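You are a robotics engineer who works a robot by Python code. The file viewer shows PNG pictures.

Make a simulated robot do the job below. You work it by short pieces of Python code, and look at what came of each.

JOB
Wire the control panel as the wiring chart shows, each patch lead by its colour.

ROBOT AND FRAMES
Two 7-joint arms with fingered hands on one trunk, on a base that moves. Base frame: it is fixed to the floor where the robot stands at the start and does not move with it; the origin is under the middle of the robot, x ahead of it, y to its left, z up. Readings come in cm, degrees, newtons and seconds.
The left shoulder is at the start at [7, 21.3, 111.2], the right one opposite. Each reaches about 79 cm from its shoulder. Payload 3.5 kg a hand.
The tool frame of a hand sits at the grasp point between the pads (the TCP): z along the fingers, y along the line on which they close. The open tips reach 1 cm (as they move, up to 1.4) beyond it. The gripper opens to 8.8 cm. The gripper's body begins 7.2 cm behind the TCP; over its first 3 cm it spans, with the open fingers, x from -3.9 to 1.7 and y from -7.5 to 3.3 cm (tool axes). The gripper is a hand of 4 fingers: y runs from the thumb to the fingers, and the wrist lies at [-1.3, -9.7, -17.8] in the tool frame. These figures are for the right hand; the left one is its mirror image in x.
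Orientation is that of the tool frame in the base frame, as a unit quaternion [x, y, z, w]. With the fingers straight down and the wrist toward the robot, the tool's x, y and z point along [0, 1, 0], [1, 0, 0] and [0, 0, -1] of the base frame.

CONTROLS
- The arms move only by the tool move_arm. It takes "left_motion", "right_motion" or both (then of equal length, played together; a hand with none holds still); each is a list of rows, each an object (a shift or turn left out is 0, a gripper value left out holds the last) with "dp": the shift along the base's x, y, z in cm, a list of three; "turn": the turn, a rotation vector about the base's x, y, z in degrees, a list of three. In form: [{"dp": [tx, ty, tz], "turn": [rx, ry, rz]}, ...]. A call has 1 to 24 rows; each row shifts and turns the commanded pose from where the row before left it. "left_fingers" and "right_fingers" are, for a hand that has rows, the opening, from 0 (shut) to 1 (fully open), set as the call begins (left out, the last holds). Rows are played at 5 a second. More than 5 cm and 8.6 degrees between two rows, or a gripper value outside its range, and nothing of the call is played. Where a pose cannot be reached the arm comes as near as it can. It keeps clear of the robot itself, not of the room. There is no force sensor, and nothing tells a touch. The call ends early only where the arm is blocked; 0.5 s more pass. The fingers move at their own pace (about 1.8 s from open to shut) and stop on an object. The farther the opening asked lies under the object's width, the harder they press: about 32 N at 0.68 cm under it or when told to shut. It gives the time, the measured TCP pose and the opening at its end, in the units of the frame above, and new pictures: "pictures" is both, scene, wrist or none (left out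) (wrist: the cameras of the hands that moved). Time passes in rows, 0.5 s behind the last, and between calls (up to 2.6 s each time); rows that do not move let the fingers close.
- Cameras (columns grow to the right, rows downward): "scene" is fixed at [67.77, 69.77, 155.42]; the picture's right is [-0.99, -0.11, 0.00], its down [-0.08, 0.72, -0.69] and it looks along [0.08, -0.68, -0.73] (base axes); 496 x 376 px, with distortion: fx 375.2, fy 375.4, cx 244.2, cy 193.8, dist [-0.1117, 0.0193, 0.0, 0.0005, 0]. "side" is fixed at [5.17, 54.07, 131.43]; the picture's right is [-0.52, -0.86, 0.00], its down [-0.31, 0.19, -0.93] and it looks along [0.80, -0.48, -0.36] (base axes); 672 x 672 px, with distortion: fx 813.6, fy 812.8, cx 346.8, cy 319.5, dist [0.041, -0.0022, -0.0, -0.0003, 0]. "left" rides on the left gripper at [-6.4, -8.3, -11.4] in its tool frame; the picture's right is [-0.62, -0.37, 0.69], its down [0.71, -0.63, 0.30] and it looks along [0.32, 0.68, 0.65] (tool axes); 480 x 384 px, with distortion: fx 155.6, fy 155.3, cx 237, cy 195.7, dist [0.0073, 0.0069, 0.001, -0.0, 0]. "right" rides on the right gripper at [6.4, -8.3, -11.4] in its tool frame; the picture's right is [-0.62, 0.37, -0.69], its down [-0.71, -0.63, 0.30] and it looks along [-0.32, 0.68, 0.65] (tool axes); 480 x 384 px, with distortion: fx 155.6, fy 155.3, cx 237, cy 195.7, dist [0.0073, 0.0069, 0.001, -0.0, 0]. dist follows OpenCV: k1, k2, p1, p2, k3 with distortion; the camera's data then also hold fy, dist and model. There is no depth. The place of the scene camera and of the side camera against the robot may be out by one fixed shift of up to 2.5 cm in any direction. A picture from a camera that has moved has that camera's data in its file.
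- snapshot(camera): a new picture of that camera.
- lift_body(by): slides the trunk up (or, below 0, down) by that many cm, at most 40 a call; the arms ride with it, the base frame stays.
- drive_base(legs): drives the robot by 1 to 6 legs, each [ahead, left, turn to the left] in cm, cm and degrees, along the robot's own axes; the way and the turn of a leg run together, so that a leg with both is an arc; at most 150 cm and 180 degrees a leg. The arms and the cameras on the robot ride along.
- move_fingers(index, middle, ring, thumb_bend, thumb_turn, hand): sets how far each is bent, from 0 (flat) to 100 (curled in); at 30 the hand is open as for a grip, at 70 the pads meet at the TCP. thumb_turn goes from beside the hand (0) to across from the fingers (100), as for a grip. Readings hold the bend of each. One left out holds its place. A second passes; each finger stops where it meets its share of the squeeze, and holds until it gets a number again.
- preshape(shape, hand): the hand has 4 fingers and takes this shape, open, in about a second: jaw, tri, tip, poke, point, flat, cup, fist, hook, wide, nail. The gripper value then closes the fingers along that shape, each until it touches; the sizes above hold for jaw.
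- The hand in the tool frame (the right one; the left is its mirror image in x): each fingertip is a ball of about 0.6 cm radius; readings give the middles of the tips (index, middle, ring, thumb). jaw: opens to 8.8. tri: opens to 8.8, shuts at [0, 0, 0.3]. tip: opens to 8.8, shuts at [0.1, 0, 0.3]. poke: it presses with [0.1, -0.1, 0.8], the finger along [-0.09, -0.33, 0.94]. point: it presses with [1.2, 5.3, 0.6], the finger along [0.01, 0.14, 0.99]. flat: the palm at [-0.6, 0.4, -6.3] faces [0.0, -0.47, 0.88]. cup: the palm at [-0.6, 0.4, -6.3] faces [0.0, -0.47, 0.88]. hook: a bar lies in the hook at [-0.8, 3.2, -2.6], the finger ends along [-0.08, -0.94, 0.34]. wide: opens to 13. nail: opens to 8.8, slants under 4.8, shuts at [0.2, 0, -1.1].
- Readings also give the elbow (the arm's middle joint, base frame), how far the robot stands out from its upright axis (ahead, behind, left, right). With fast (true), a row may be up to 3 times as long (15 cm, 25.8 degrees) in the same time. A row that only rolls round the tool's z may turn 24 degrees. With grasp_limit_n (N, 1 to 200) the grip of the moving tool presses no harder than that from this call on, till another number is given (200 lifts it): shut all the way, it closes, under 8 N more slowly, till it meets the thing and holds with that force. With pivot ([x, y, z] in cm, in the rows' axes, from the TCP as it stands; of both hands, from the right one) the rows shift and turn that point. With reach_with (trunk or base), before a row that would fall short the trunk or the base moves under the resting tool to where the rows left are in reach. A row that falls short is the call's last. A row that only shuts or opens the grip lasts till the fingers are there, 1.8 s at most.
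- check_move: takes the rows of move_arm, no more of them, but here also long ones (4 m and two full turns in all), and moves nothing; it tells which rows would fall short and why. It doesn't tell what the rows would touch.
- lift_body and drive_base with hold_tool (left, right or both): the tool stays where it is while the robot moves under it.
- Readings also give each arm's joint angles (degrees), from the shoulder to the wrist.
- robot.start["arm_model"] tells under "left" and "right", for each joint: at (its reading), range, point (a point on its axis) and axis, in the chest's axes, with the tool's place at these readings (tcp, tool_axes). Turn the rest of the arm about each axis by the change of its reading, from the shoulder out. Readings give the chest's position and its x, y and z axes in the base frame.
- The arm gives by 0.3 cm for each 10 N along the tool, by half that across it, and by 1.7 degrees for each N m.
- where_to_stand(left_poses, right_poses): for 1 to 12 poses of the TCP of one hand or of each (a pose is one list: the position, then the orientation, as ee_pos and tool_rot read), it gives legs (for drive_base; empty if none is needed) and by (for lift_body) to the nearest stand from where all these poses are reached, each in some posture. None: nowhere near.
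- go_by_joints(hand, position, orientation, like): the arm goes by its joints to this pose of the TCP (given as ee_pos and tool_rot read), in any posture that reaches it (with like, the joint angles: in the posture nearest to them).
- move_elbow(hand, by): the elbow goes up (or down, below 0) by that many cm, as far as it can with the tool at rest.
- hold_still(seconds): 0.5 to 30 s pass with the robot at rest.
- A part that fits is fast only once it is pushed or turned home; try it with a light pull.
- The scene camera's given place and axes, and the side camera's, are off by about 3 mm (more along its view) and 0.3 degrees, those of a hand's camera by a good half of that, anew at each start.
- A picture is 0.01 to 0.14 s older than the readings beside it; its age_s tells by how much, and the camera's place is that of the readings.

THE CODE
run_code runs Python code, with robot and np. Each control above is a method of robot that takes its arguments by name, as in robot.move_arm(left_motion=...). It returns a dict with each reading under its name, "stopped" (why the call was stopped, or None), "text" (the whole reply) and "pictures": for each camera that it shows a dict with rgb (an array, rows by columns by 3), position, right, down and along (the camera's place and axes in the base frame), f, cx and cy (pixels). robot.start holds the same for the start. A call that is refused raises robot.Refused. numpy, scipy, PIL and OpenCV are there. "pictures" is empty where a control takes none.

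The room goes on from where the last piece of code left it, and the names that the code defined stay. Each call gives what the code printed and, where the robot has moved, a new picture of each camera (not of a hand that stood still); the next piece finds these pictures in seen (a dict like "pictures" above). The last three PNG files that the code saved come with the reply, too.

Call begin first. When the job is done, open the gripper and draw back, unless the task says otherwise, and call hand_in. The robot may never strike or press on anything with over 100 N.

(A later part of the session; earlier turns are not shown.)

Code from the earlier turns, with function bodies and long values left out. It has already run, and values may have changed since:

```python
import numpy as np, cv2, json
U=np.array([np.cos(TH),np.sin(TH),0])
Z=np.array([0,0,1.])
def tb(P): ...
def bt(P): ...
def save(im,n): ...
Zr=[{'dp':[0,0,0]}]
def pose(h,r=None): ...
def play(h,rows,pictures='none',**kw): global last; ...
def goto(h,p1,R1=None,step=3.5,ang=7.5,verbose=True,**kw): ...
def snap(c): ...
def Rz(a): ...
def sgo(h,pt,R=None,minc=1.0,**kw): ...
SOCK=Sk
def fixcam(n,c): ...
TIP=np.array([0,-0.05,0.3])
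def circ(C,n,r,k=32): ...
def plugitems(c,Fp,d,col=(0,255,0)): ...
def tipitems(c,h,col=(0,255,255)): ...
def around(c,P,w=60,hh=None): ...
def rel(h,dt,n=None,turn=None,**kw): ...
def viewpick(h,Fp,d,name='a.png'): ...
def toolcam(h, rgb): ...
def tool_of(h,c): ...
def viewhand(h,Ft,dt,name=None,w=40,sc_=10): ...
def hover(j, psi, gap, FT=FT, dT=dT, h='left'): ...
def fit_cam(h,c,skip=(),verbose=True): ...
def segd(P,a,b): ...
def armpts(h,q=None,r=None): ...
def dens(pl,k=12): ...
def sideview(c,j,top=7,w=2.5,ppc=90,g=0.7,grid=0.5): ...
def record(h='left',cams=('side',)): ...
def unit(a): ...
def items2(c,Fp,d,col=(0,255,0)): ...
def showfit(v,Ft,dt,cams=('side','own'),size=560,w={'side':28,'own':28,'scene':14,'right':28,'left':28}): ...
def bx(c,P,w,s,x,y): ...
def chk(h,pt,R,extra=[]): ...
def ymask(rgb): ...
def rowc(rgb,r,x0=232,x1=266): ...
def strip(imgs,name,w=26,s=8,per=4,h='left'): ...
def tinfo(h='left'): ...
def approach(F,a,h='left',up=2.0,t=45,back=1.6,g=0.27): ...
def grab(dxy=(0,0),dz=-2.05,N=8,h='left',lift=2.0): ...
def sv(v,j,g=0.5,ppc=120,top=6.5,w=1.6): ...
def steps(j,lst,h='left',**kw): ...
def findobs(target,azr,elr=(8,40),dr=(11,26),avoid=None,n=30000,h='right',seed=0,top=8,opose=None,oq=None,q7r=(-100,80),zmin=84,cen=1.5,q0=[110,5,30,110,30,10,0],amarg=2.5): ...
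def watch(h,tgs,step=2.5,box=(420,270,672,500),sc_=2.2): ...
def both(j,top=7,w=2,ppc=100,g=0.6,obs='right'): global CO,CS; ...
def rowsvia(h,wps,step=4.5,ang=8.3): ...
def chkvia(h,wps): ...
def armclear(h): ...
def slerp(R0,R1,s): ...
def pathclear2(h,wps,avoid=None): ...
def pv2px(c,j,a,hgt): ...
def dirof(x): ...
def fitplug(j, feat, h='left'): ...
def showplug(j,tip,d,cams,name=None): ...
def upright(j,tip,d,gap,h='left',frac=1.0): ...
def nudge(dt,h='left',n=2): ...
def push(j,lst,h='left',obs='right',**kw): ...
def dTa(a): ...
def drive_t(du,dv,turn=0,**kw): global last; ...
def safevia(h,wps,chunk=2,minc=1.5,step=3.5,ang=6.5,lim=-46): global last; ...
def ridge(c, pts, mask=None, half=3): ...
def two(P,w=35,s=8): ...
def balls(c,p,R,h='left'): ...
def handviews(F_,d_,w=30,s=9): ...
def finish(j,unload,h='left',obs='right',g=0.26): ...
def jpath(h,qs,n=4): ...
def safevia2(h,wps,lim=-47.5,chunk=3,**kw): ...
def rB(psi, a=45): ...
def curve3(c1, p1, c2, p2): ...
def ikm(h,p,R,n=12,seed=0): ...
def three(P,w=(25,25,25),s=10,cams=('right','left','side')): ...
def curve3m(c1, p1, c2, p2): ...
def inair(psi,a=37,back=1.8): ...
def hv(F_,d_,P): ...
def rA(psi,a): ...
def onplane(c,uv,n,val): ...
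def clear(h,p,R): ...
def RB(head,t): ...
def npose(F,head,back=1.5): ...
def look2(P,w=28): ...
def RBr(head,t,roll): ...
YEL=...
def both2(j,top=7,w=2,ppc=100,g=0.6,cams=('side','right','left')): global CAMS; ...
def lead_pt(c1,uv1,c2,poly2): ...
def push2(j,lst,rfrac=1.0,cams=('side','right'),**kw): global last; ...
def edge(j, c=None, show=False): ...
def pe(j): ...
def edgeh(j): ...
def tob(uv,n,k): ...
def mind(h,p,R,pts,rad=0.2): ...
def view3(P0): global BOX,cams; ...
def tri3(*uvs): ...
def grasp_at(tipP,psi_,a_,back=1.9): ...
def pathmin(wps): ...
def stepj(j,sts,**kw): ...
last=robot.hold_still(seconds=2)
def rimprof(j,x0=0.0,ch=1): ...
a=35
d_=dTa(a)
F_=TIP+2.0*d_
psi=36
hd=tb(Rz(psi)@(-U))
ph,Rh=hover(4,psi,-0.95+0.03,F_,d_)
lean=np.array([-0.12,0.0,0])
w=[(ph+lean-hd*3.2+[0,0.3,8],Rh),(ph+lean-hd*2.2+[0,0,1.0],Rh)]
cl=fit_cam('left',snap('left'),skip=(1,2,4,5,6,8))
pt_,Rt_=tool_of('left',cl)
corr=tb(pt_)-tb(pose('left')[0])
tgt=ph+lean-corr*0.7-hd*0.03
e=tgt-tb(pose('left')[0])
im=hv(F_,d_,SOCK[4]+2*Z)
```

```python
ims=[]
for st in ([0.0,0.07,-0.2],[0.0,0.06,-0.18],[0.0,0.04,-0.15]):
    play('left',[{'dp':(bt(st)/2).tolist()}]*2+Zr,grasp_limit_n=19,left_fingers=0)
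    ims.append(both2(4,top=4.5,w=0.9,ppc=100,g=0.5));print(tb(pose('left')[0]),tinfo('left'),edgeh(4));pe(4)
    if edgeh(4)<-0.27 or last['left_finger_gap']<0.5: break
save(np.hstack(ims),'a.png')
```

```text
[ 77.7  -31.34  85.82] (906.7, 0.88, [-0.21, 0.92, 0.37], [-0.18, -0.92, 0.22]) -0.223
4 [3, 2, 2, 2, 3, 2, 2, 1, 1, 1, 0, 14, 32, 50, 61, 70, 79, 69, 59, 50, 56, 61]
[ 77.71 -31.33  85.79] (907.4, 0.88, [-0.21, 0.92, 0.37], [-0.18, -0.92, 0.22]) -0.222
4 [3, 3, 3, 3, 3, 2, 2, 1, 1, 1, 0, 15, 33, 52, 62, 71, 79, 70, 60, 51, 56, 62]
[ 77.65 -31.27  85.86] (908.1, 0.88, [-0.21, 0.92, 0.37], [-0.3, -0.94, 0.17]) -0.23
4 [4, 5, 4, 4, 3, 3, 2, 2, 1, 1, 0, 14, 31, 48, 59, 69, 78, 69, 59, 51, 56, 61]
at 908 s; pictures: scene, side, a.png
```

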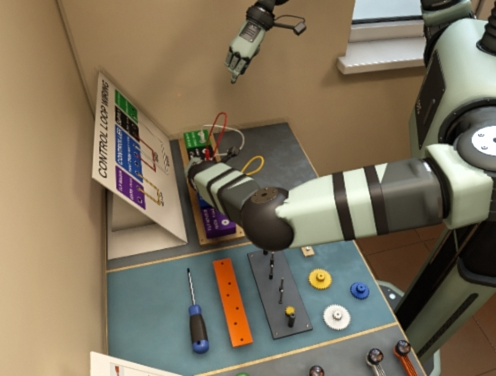

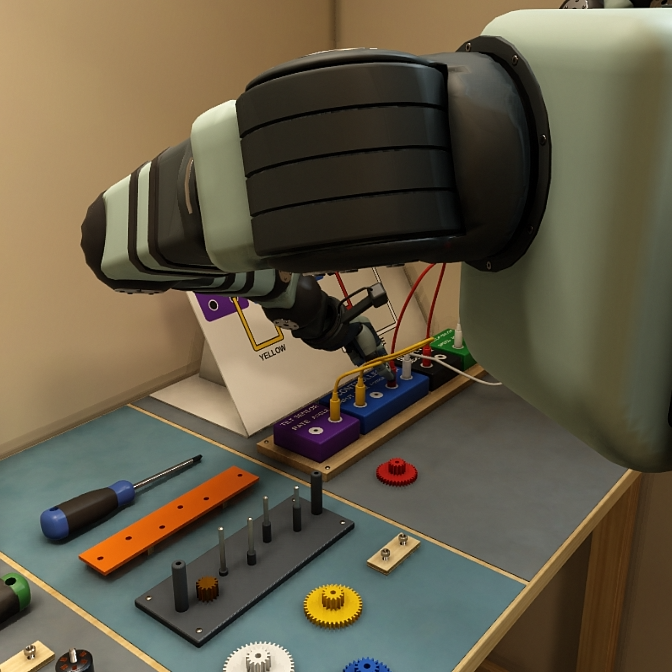

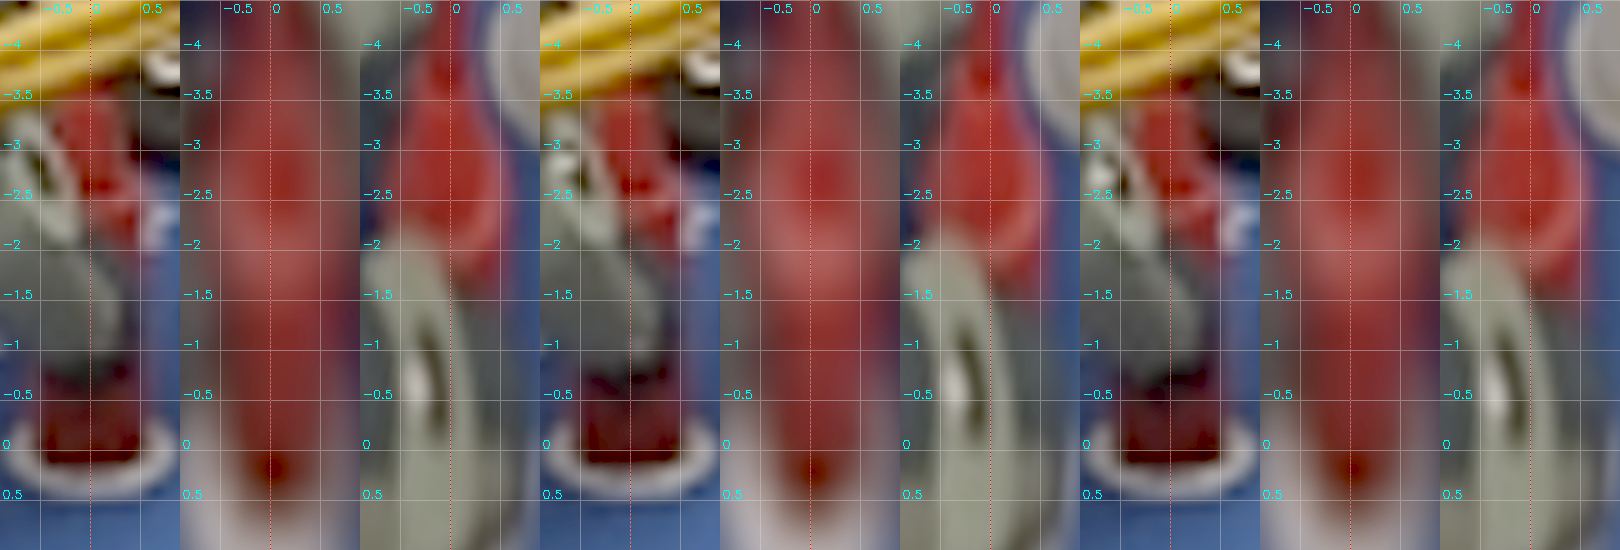

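```python
for st,g in (([-0.02,-0.1,0.45],16),([-0.02,-0.1,0.4],12),([0,-0.02,0.35],10)):
    play('left',[{'dp':(bt(st)/2).tolist()}]*2+Zr,grasp_limit_n=g,left_fingers=0)
    im0=both2(4,top=4.5,w=1.1,ppc=110,g=0.5,cams=('side','left'));print(tb(pose('left')[0]),tinfo('left'),edgeh(4))
if edgeh(4)<-0.19:
    play('left',[{'dp':[0,0,-0.3]}]+Zr)
    play('left',Zr*4,left_fingers=0.27);print(tinfo('left'))
    nudge([0,0,0.5]);nudge(-hd*2.5+[0,0,2.0],n=3)
    im1=both2(4,top=4.5,w=1.3,ppc=110,g=0.5);print({j:edgeh(j) for j in (1,2,4,6)});pe(4)
    for j,x0,ch in ((1,0,2),(2,-.03,2),(4,.03,2),(5,0,2),(6,-.05,2)): print(j,rimprof(j,x0,ch))
    save(np.hstack([im0,im1]),'a.png')
else: save(im0,'a.png')
```

```text
[ 77.62 -31.32  85.91] (909.0, 0.93, [-0.21, 0.92, 0.37], [-0.22, -0.96, 0.17]) -0.261
[ 77.44 -31.37  86.  ] (909.9, 0.86, [-0.08, 0.94, 0.27], [-0.07, -0.87, 0.19]) -0.268
[ 77.64 -31.39  86.13] (910.8, 0.7, [-0.08, 0.94, 0.27], [0.05, -0.96, 0.2]) -0.275
(913.3, 2.48, [-0.02, 1.87, 0.23], [-0.02, -1.89, 0.27])
{1: -0.23, 2: -0.232, 4: -0.278, 6: -0.224}
4 [8, 9, 9, 9, 9, 9, 8, 7, 6, 4, 2, 15, 33, 52, 75, 99, 122, 106, 89, 75, 81, 87]
1 (2.354, [5, 4, 3, 7, 10, 15, 24, 34, 28, 14, 1, 4, 7, 9, 10])
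2 (2.333, [4, 3, 4, 5, 9, 22, 36, 32, 18, 3, 2, 5, 7, 9, 10])
4 (2.349, [10, 9, 9, 8, 9, 20, 30, 34, 22, 11, 6, 9, 11, 12, 13])
5 (2.319, [88, 88, 87, 89, 97, 105, 110, 103, 97, 91, 89, 87, 88, 91, 94])
6 (2.34, [8, 8, 7, 6, 7, 20, 32, 41, 27, 12, 1, 4, 7, 9, 8])
at 915 s; pictures: scene, left, side, a.png
```

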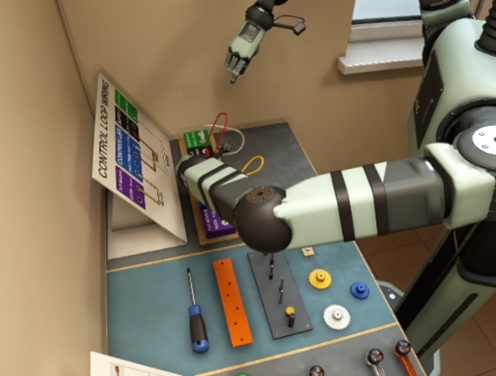

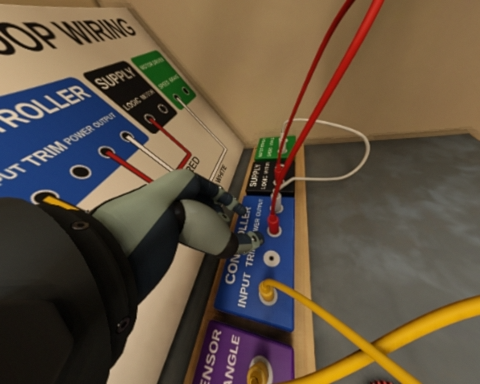

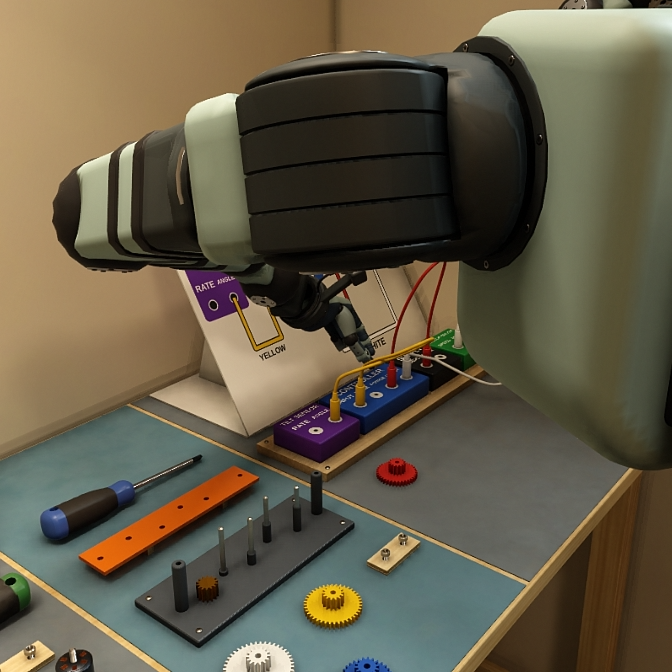

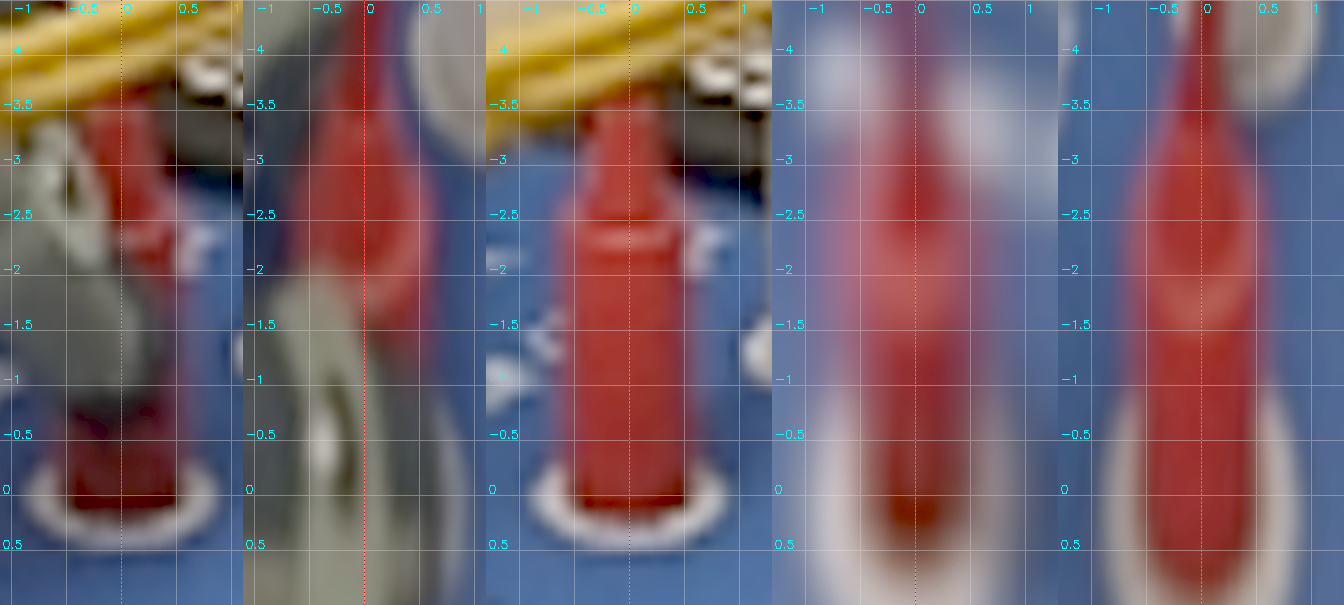

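```python
pc=tb(pose('left')[0]);Rl=pose('left')[1]
w=[(pc+[1.0,0.5,7],Rl),(np.array([80,-24,104.0]),rA(30,32))]
print(pathmin(w),chkvia('left',w))
for pt,R in w: sgo('left',pt,R,step=2.5)
for cand in ([(np.array([74,-12,110.0]),rA(45,25)),(np.array([64,0,110.0]),rA(70,15))],[(np.array([72,-10,110.0]),rA(45,25)),(np.array([60,5,108.0]),rA(90,15))]):
    print(pathclear2('left',cand,avoid=YEL),chkvia('left',cand))
for cand in ([(np.array([62,-35,112.0]),rB(-40,25))],[(np.array([60,-33,110.0]),rB(-40,20))],[(np.array([62,-36,113.0]),rB(-30,35))]):
    print(pathclear2('right',cand),chkvia('right',cand))
print(last['right_joint angles'],tb(last['right_elbow']))
```

```text
{'table': 7.4, 'panel': 3.5, 'yel': 2.3, 'wh': 4.2, 'p5': 4.0, 'leg': 8.5, 'oth': 11.2} every row is in reach
left at [ 80.57 -29.21  95.44] err [ 0.1  -0.05 -0.16] [0. 0. 0.] q [82.6, 26.1, 83.1, 76.2, 30.5, -6.1, -51.7] elbow [ 76.34  11.18 118.69] gap 2.48
left at [ 80.07 -24.18 103.91] err [-0.07  0.18  0.09] [-0.17 -0.07  0.24] q [94.2, 35.8, 85.1, 88.6, 40.6, -12.1, -50.6] elbow [ 76.9   16.19 124.18] gap 2.48
{'table': 23.0, 'panel': 19.2, 'wall': 30.7, 'back': 18.8, 'chart': 13.4, 'posts': 22.6, 'chart2': 30.2, 'other': 14.3, 'lead': 12.4} left hand would fall short: row 3, 4 (row 3: joint 4 at its end (1 is at the shoulder); short by 2.6 cm and 4.0 degrees; the last pose is in reach wit
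{'table': 23.0, 'panel': 19.2, 'wall': 30.7, 'back': 18.8, 'chart': 13.4, 'posts': 21.9, 'chart2': 30.2, 'other': 14.3, 'lead': 12.4} left hand would fall short: row 3, 4, 5 (row 3: joint 4 at its end (1 is at the shoulder); short by 3.8 cm and 9.0 degrees; the last pose is in reach 
{'table': 30.3, 'panel': 26.9, 'wall': 12.6, 'back': 35.4, 'chart': 29.6, 'posts': 36.4, 'chart2': 58.4, 'other': 14.3} every row is in reach
{'table': 29.1, 'panel': 26.9, 'wall': 12.6, 'back': 35.4, 'chart': 29.6, 'posts': 33.8, 'chart2': 58.4, 'other': 14.3} every row is in reach
{'table': 30.3, 'panel': 26.9, 'wall': 12.6, 'back': 35.4, 'chart': 29.6, 'posts': 36.5, 'chart2': 58.4, 'other': 14.3} every row is in reach
[152.1, 1.3, -9.0, 110.0, -40.8, -15.5, -73.3] [ 40.39 -30.24 147.03]
at 918 s; pictures: scene, left, side
```

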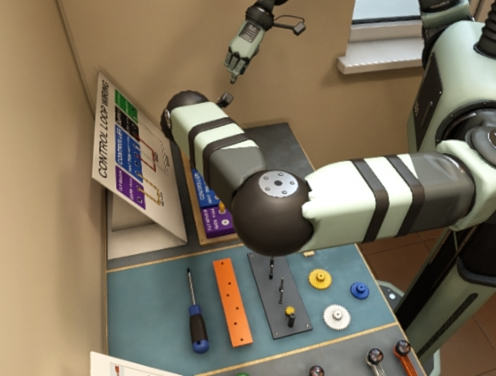

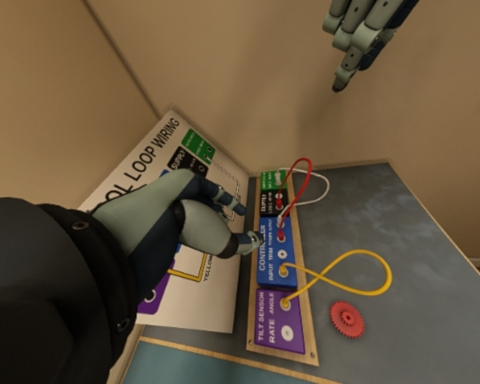

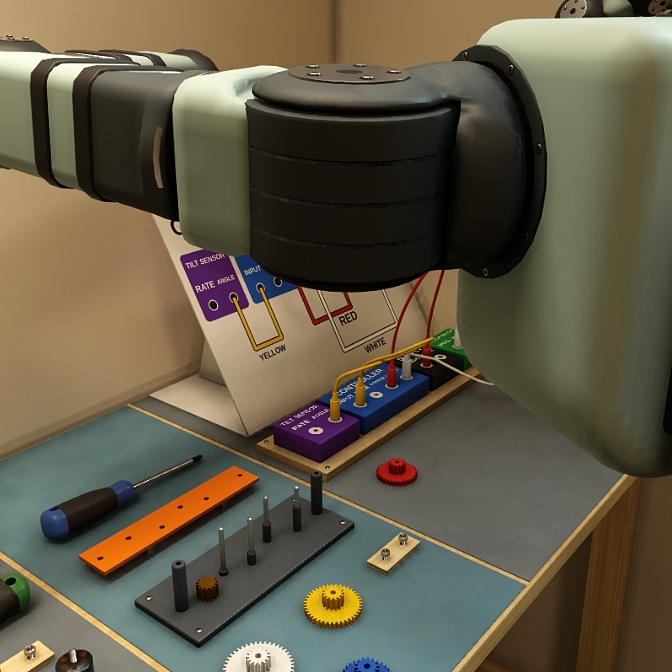

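```python
w=[(np.array([78,-20,109.0]),rA(30,30))]
print(pathclear2('left',w,avoid=YEL),chkvia('left',w))
sgo('left',*w[0],step=2.5)
last=robot.move_arm(left_motion=Zr*6,right_motion=Zr*6,left_fingers=1.0,right_fingers=1.0,pictures='none')
print({k:v for k,v in last.items() if 'gap' in k or 'stand' in k or 'base' in k or 'chest' in k})
last=robot.drive_base(legs=[[-25,0,0]]);print(last['stopped'],last['text'][:300])
print(tb(pose('left')[0]),tb(pose('right')[0]))
```

```text
{'table': 23.0, 'panel': 19.2, 'wall': 30.7, 'back': 18.8, 'chart': 13.4, 'posts': 23.6, 'chart2': 30.3, 'other': 13.9, 'lead': 12.4} every row is in reach
left at [ 77.79 -19.78 108.84] err [ 0.21 -0.22  0.16] [0.07 0.03 0.15] q [99.5, 44.1, 89.5, 101.6, 47.7, -10.5, -45.7] elbow [ 76.42  20.58 126.84] gap 2.48
{'left_finger_gap': 8.26, 'right_finger_gap': 7.57, 'stands out': [57.2, 26.5, 46.2, 30.7], 'chest position': [28.93, 11.49, 122.85], 'chest axes': [[0.989, -0.1482, -0.0033], [0.1482, 0.989, -0.0004], [0.0034, -0.0001, 1.0]]}
None time_s: 928.5
left_ee_pos: [55.11, 12.56, 108.98]
left_tool_rot: [0.873, 0.413, -0.232, 0.112]
left_finger_gap: 8.26
left_shape: tip
left_bend: [30.0, 93.0, 95.0, 35.0, 98.0]
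left_fingertips: [[0.0, 4.98, 0.33], [0.71, -0.38, -3.92], [2.08, -0.55, -4.63], [0.07, -5.12, 0.12]]
left_joint angles: [99.
[ 56.    -7.68 108.98] [ 47.41 -23.61 111.15]
at 929 s; pictures: scene, right, left, side
```

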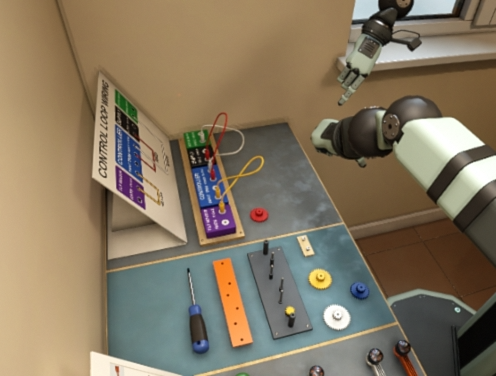

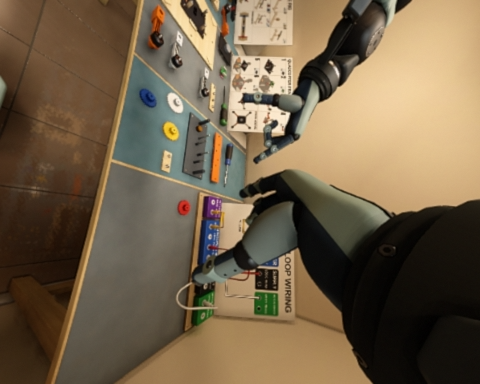

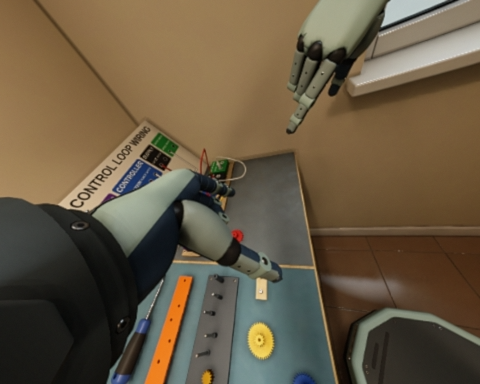

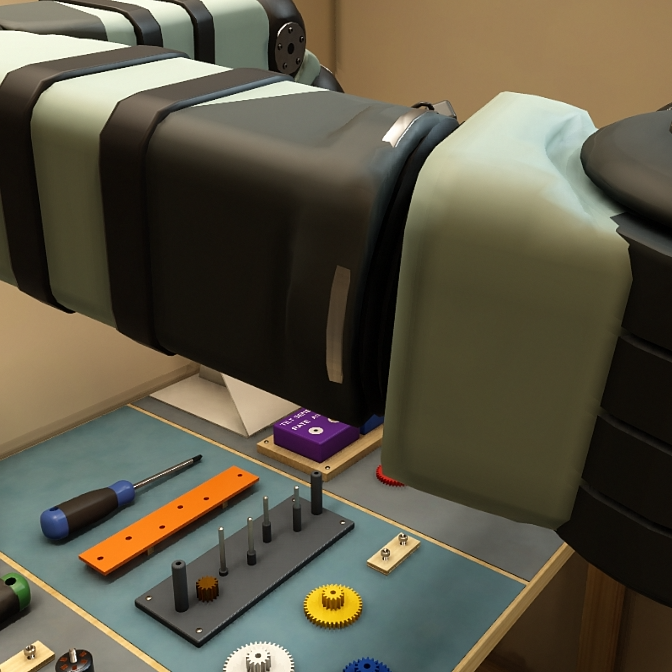

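```python
last=robot.lift_body(by=12);print(last['stopped'],last['chest position'],tb(pose('left')[0]),tb(pose('right')[0]))
last=robot.hold_still(seconds=5)
cs=fixcam('side',snap('side'));CAMS['side']=cs
print({j:edgeh(j) for j in (1,2,4,6)})
for j,x0,ch in ((1,0,2),(2,-.03,2),(4,0,2),(5,0,2),(6,-.05,2),(8,0,2)): print(j,rimprof(j,x0,ch)[0])
save(np.hstack([sideview(cs,j,top=4.5,w=1.15,ppc=115,g=0.7)[0] for j in (1,2,4,5,6,8)]),'a.png')
save(cv2.resize(cs['rgb'][150:500,140:540],None,fx=3,fy=3,interpolation=cv2.INTER_CUBIC),'b.png')
s0=robot.start['pictures']['scene']['rgb'];s1=snap('scene')['rgb']
save(cv2.resize(np.hstack([s0[60:376,80:440],s1[60:376,80:440]]),None,fx=2.3,fy=2.3,interpolation=cv2.INTER_CUBIC),'c.png')
```

```text
None [4.39, 15.05, 127.72] [ 56.15  -7.71 113.67] [ 47.54 -23.71 115.95]
{1: -0.226, 2: -0.231, 4: -0.276, 6: -0.221}
1 2.36
2 2.329
4 2.347
5 2.313
6 2.341
8 2.317
at 940 s; pictures: scene, right, left, side, a.png, b.png, c.png
```

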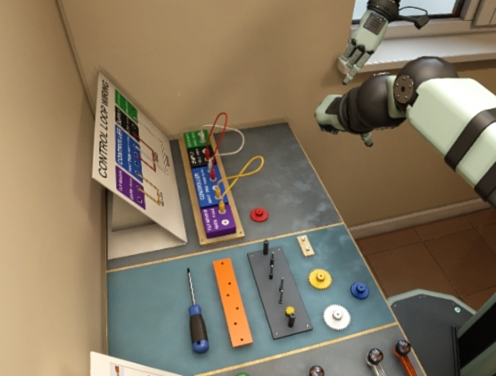

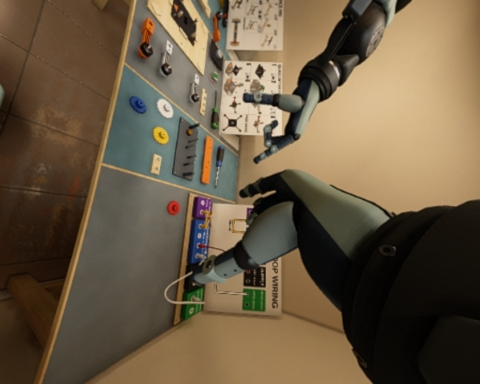

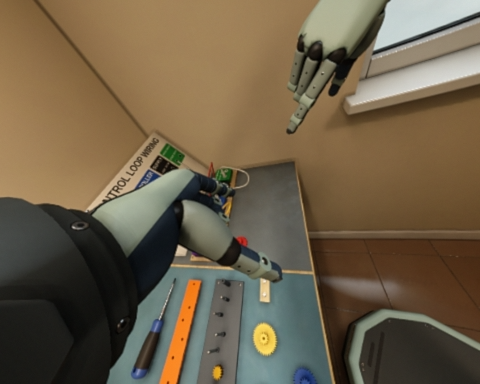

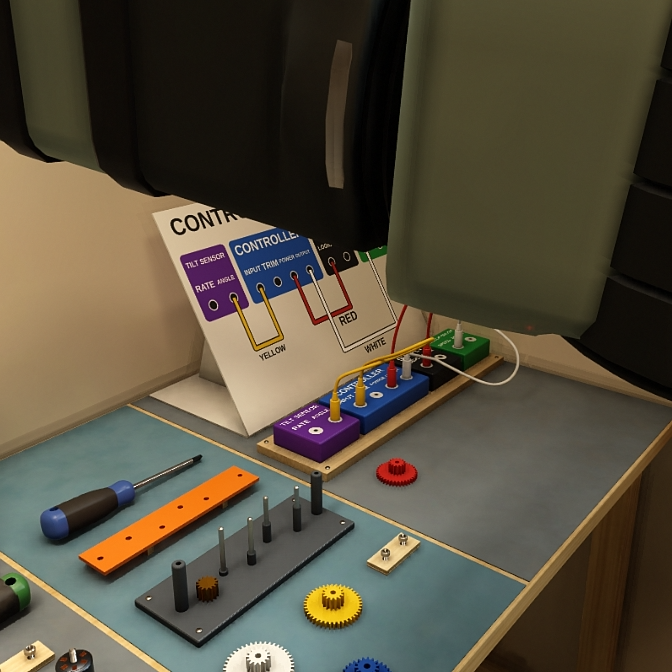

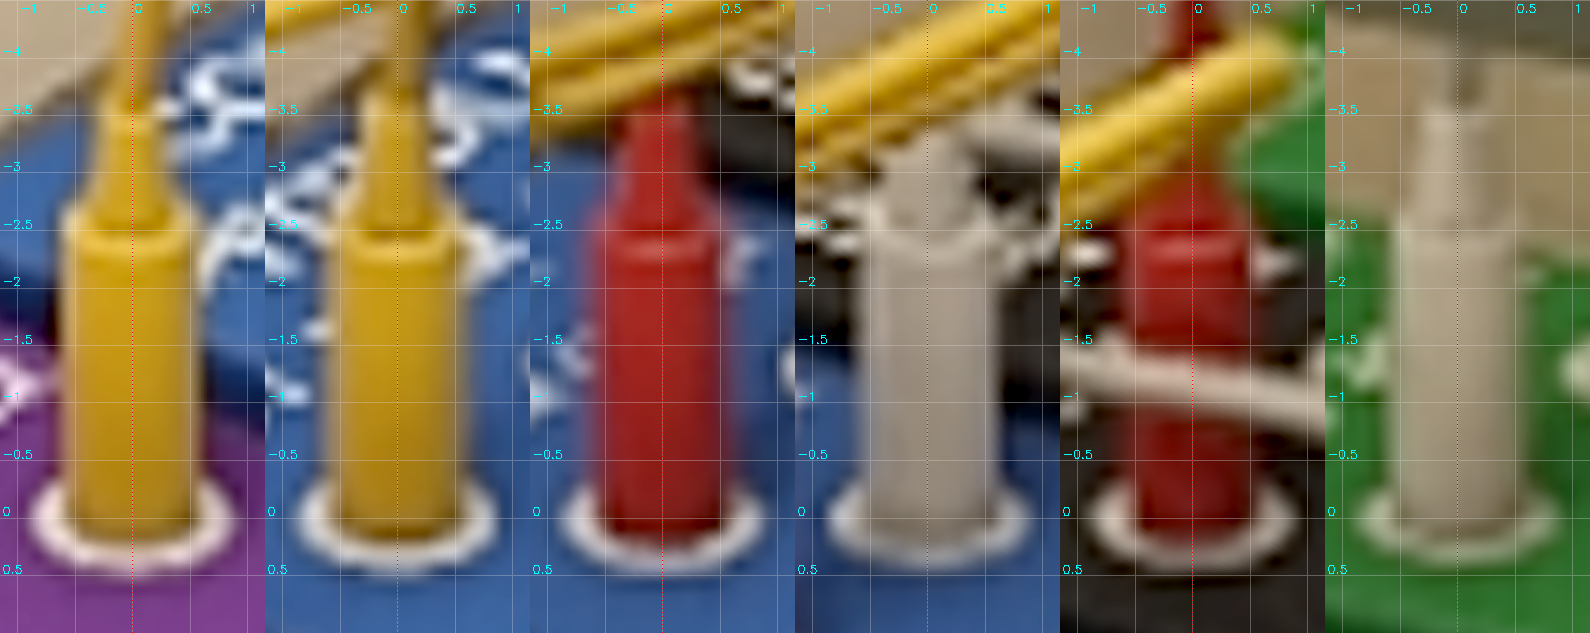

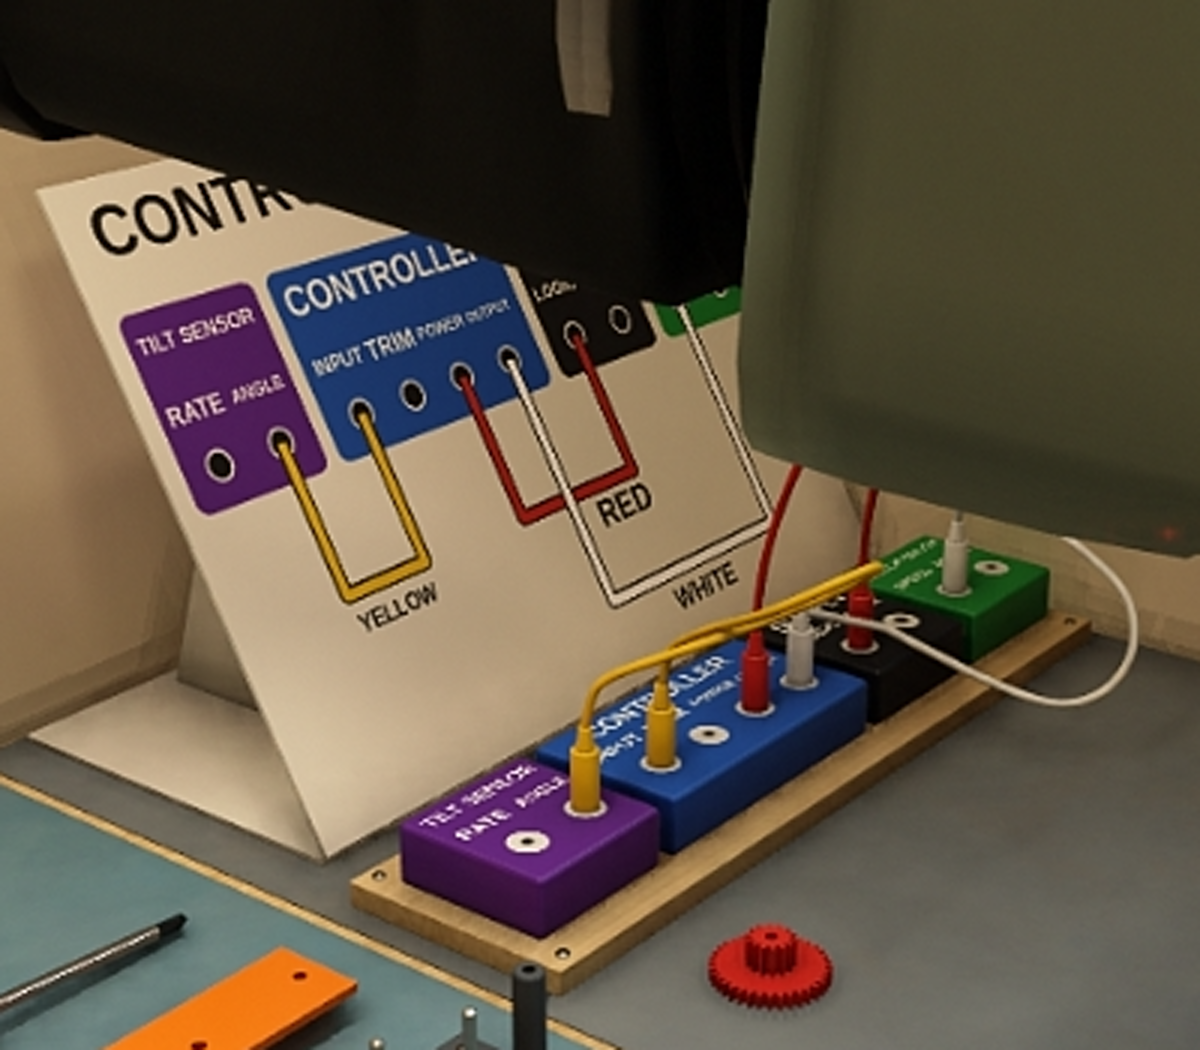

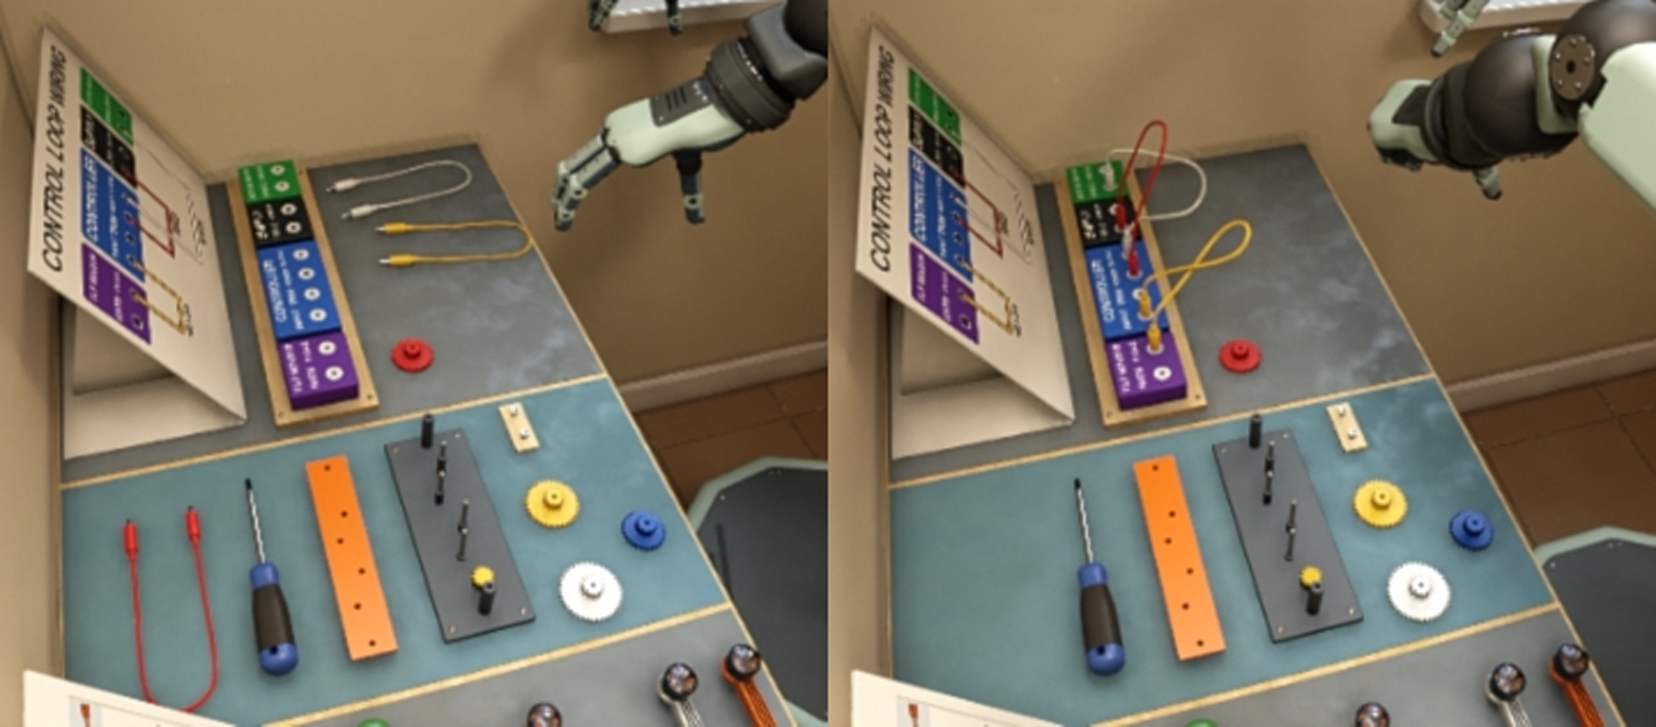

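Request:
hand_in()

```text
Handed in.
```

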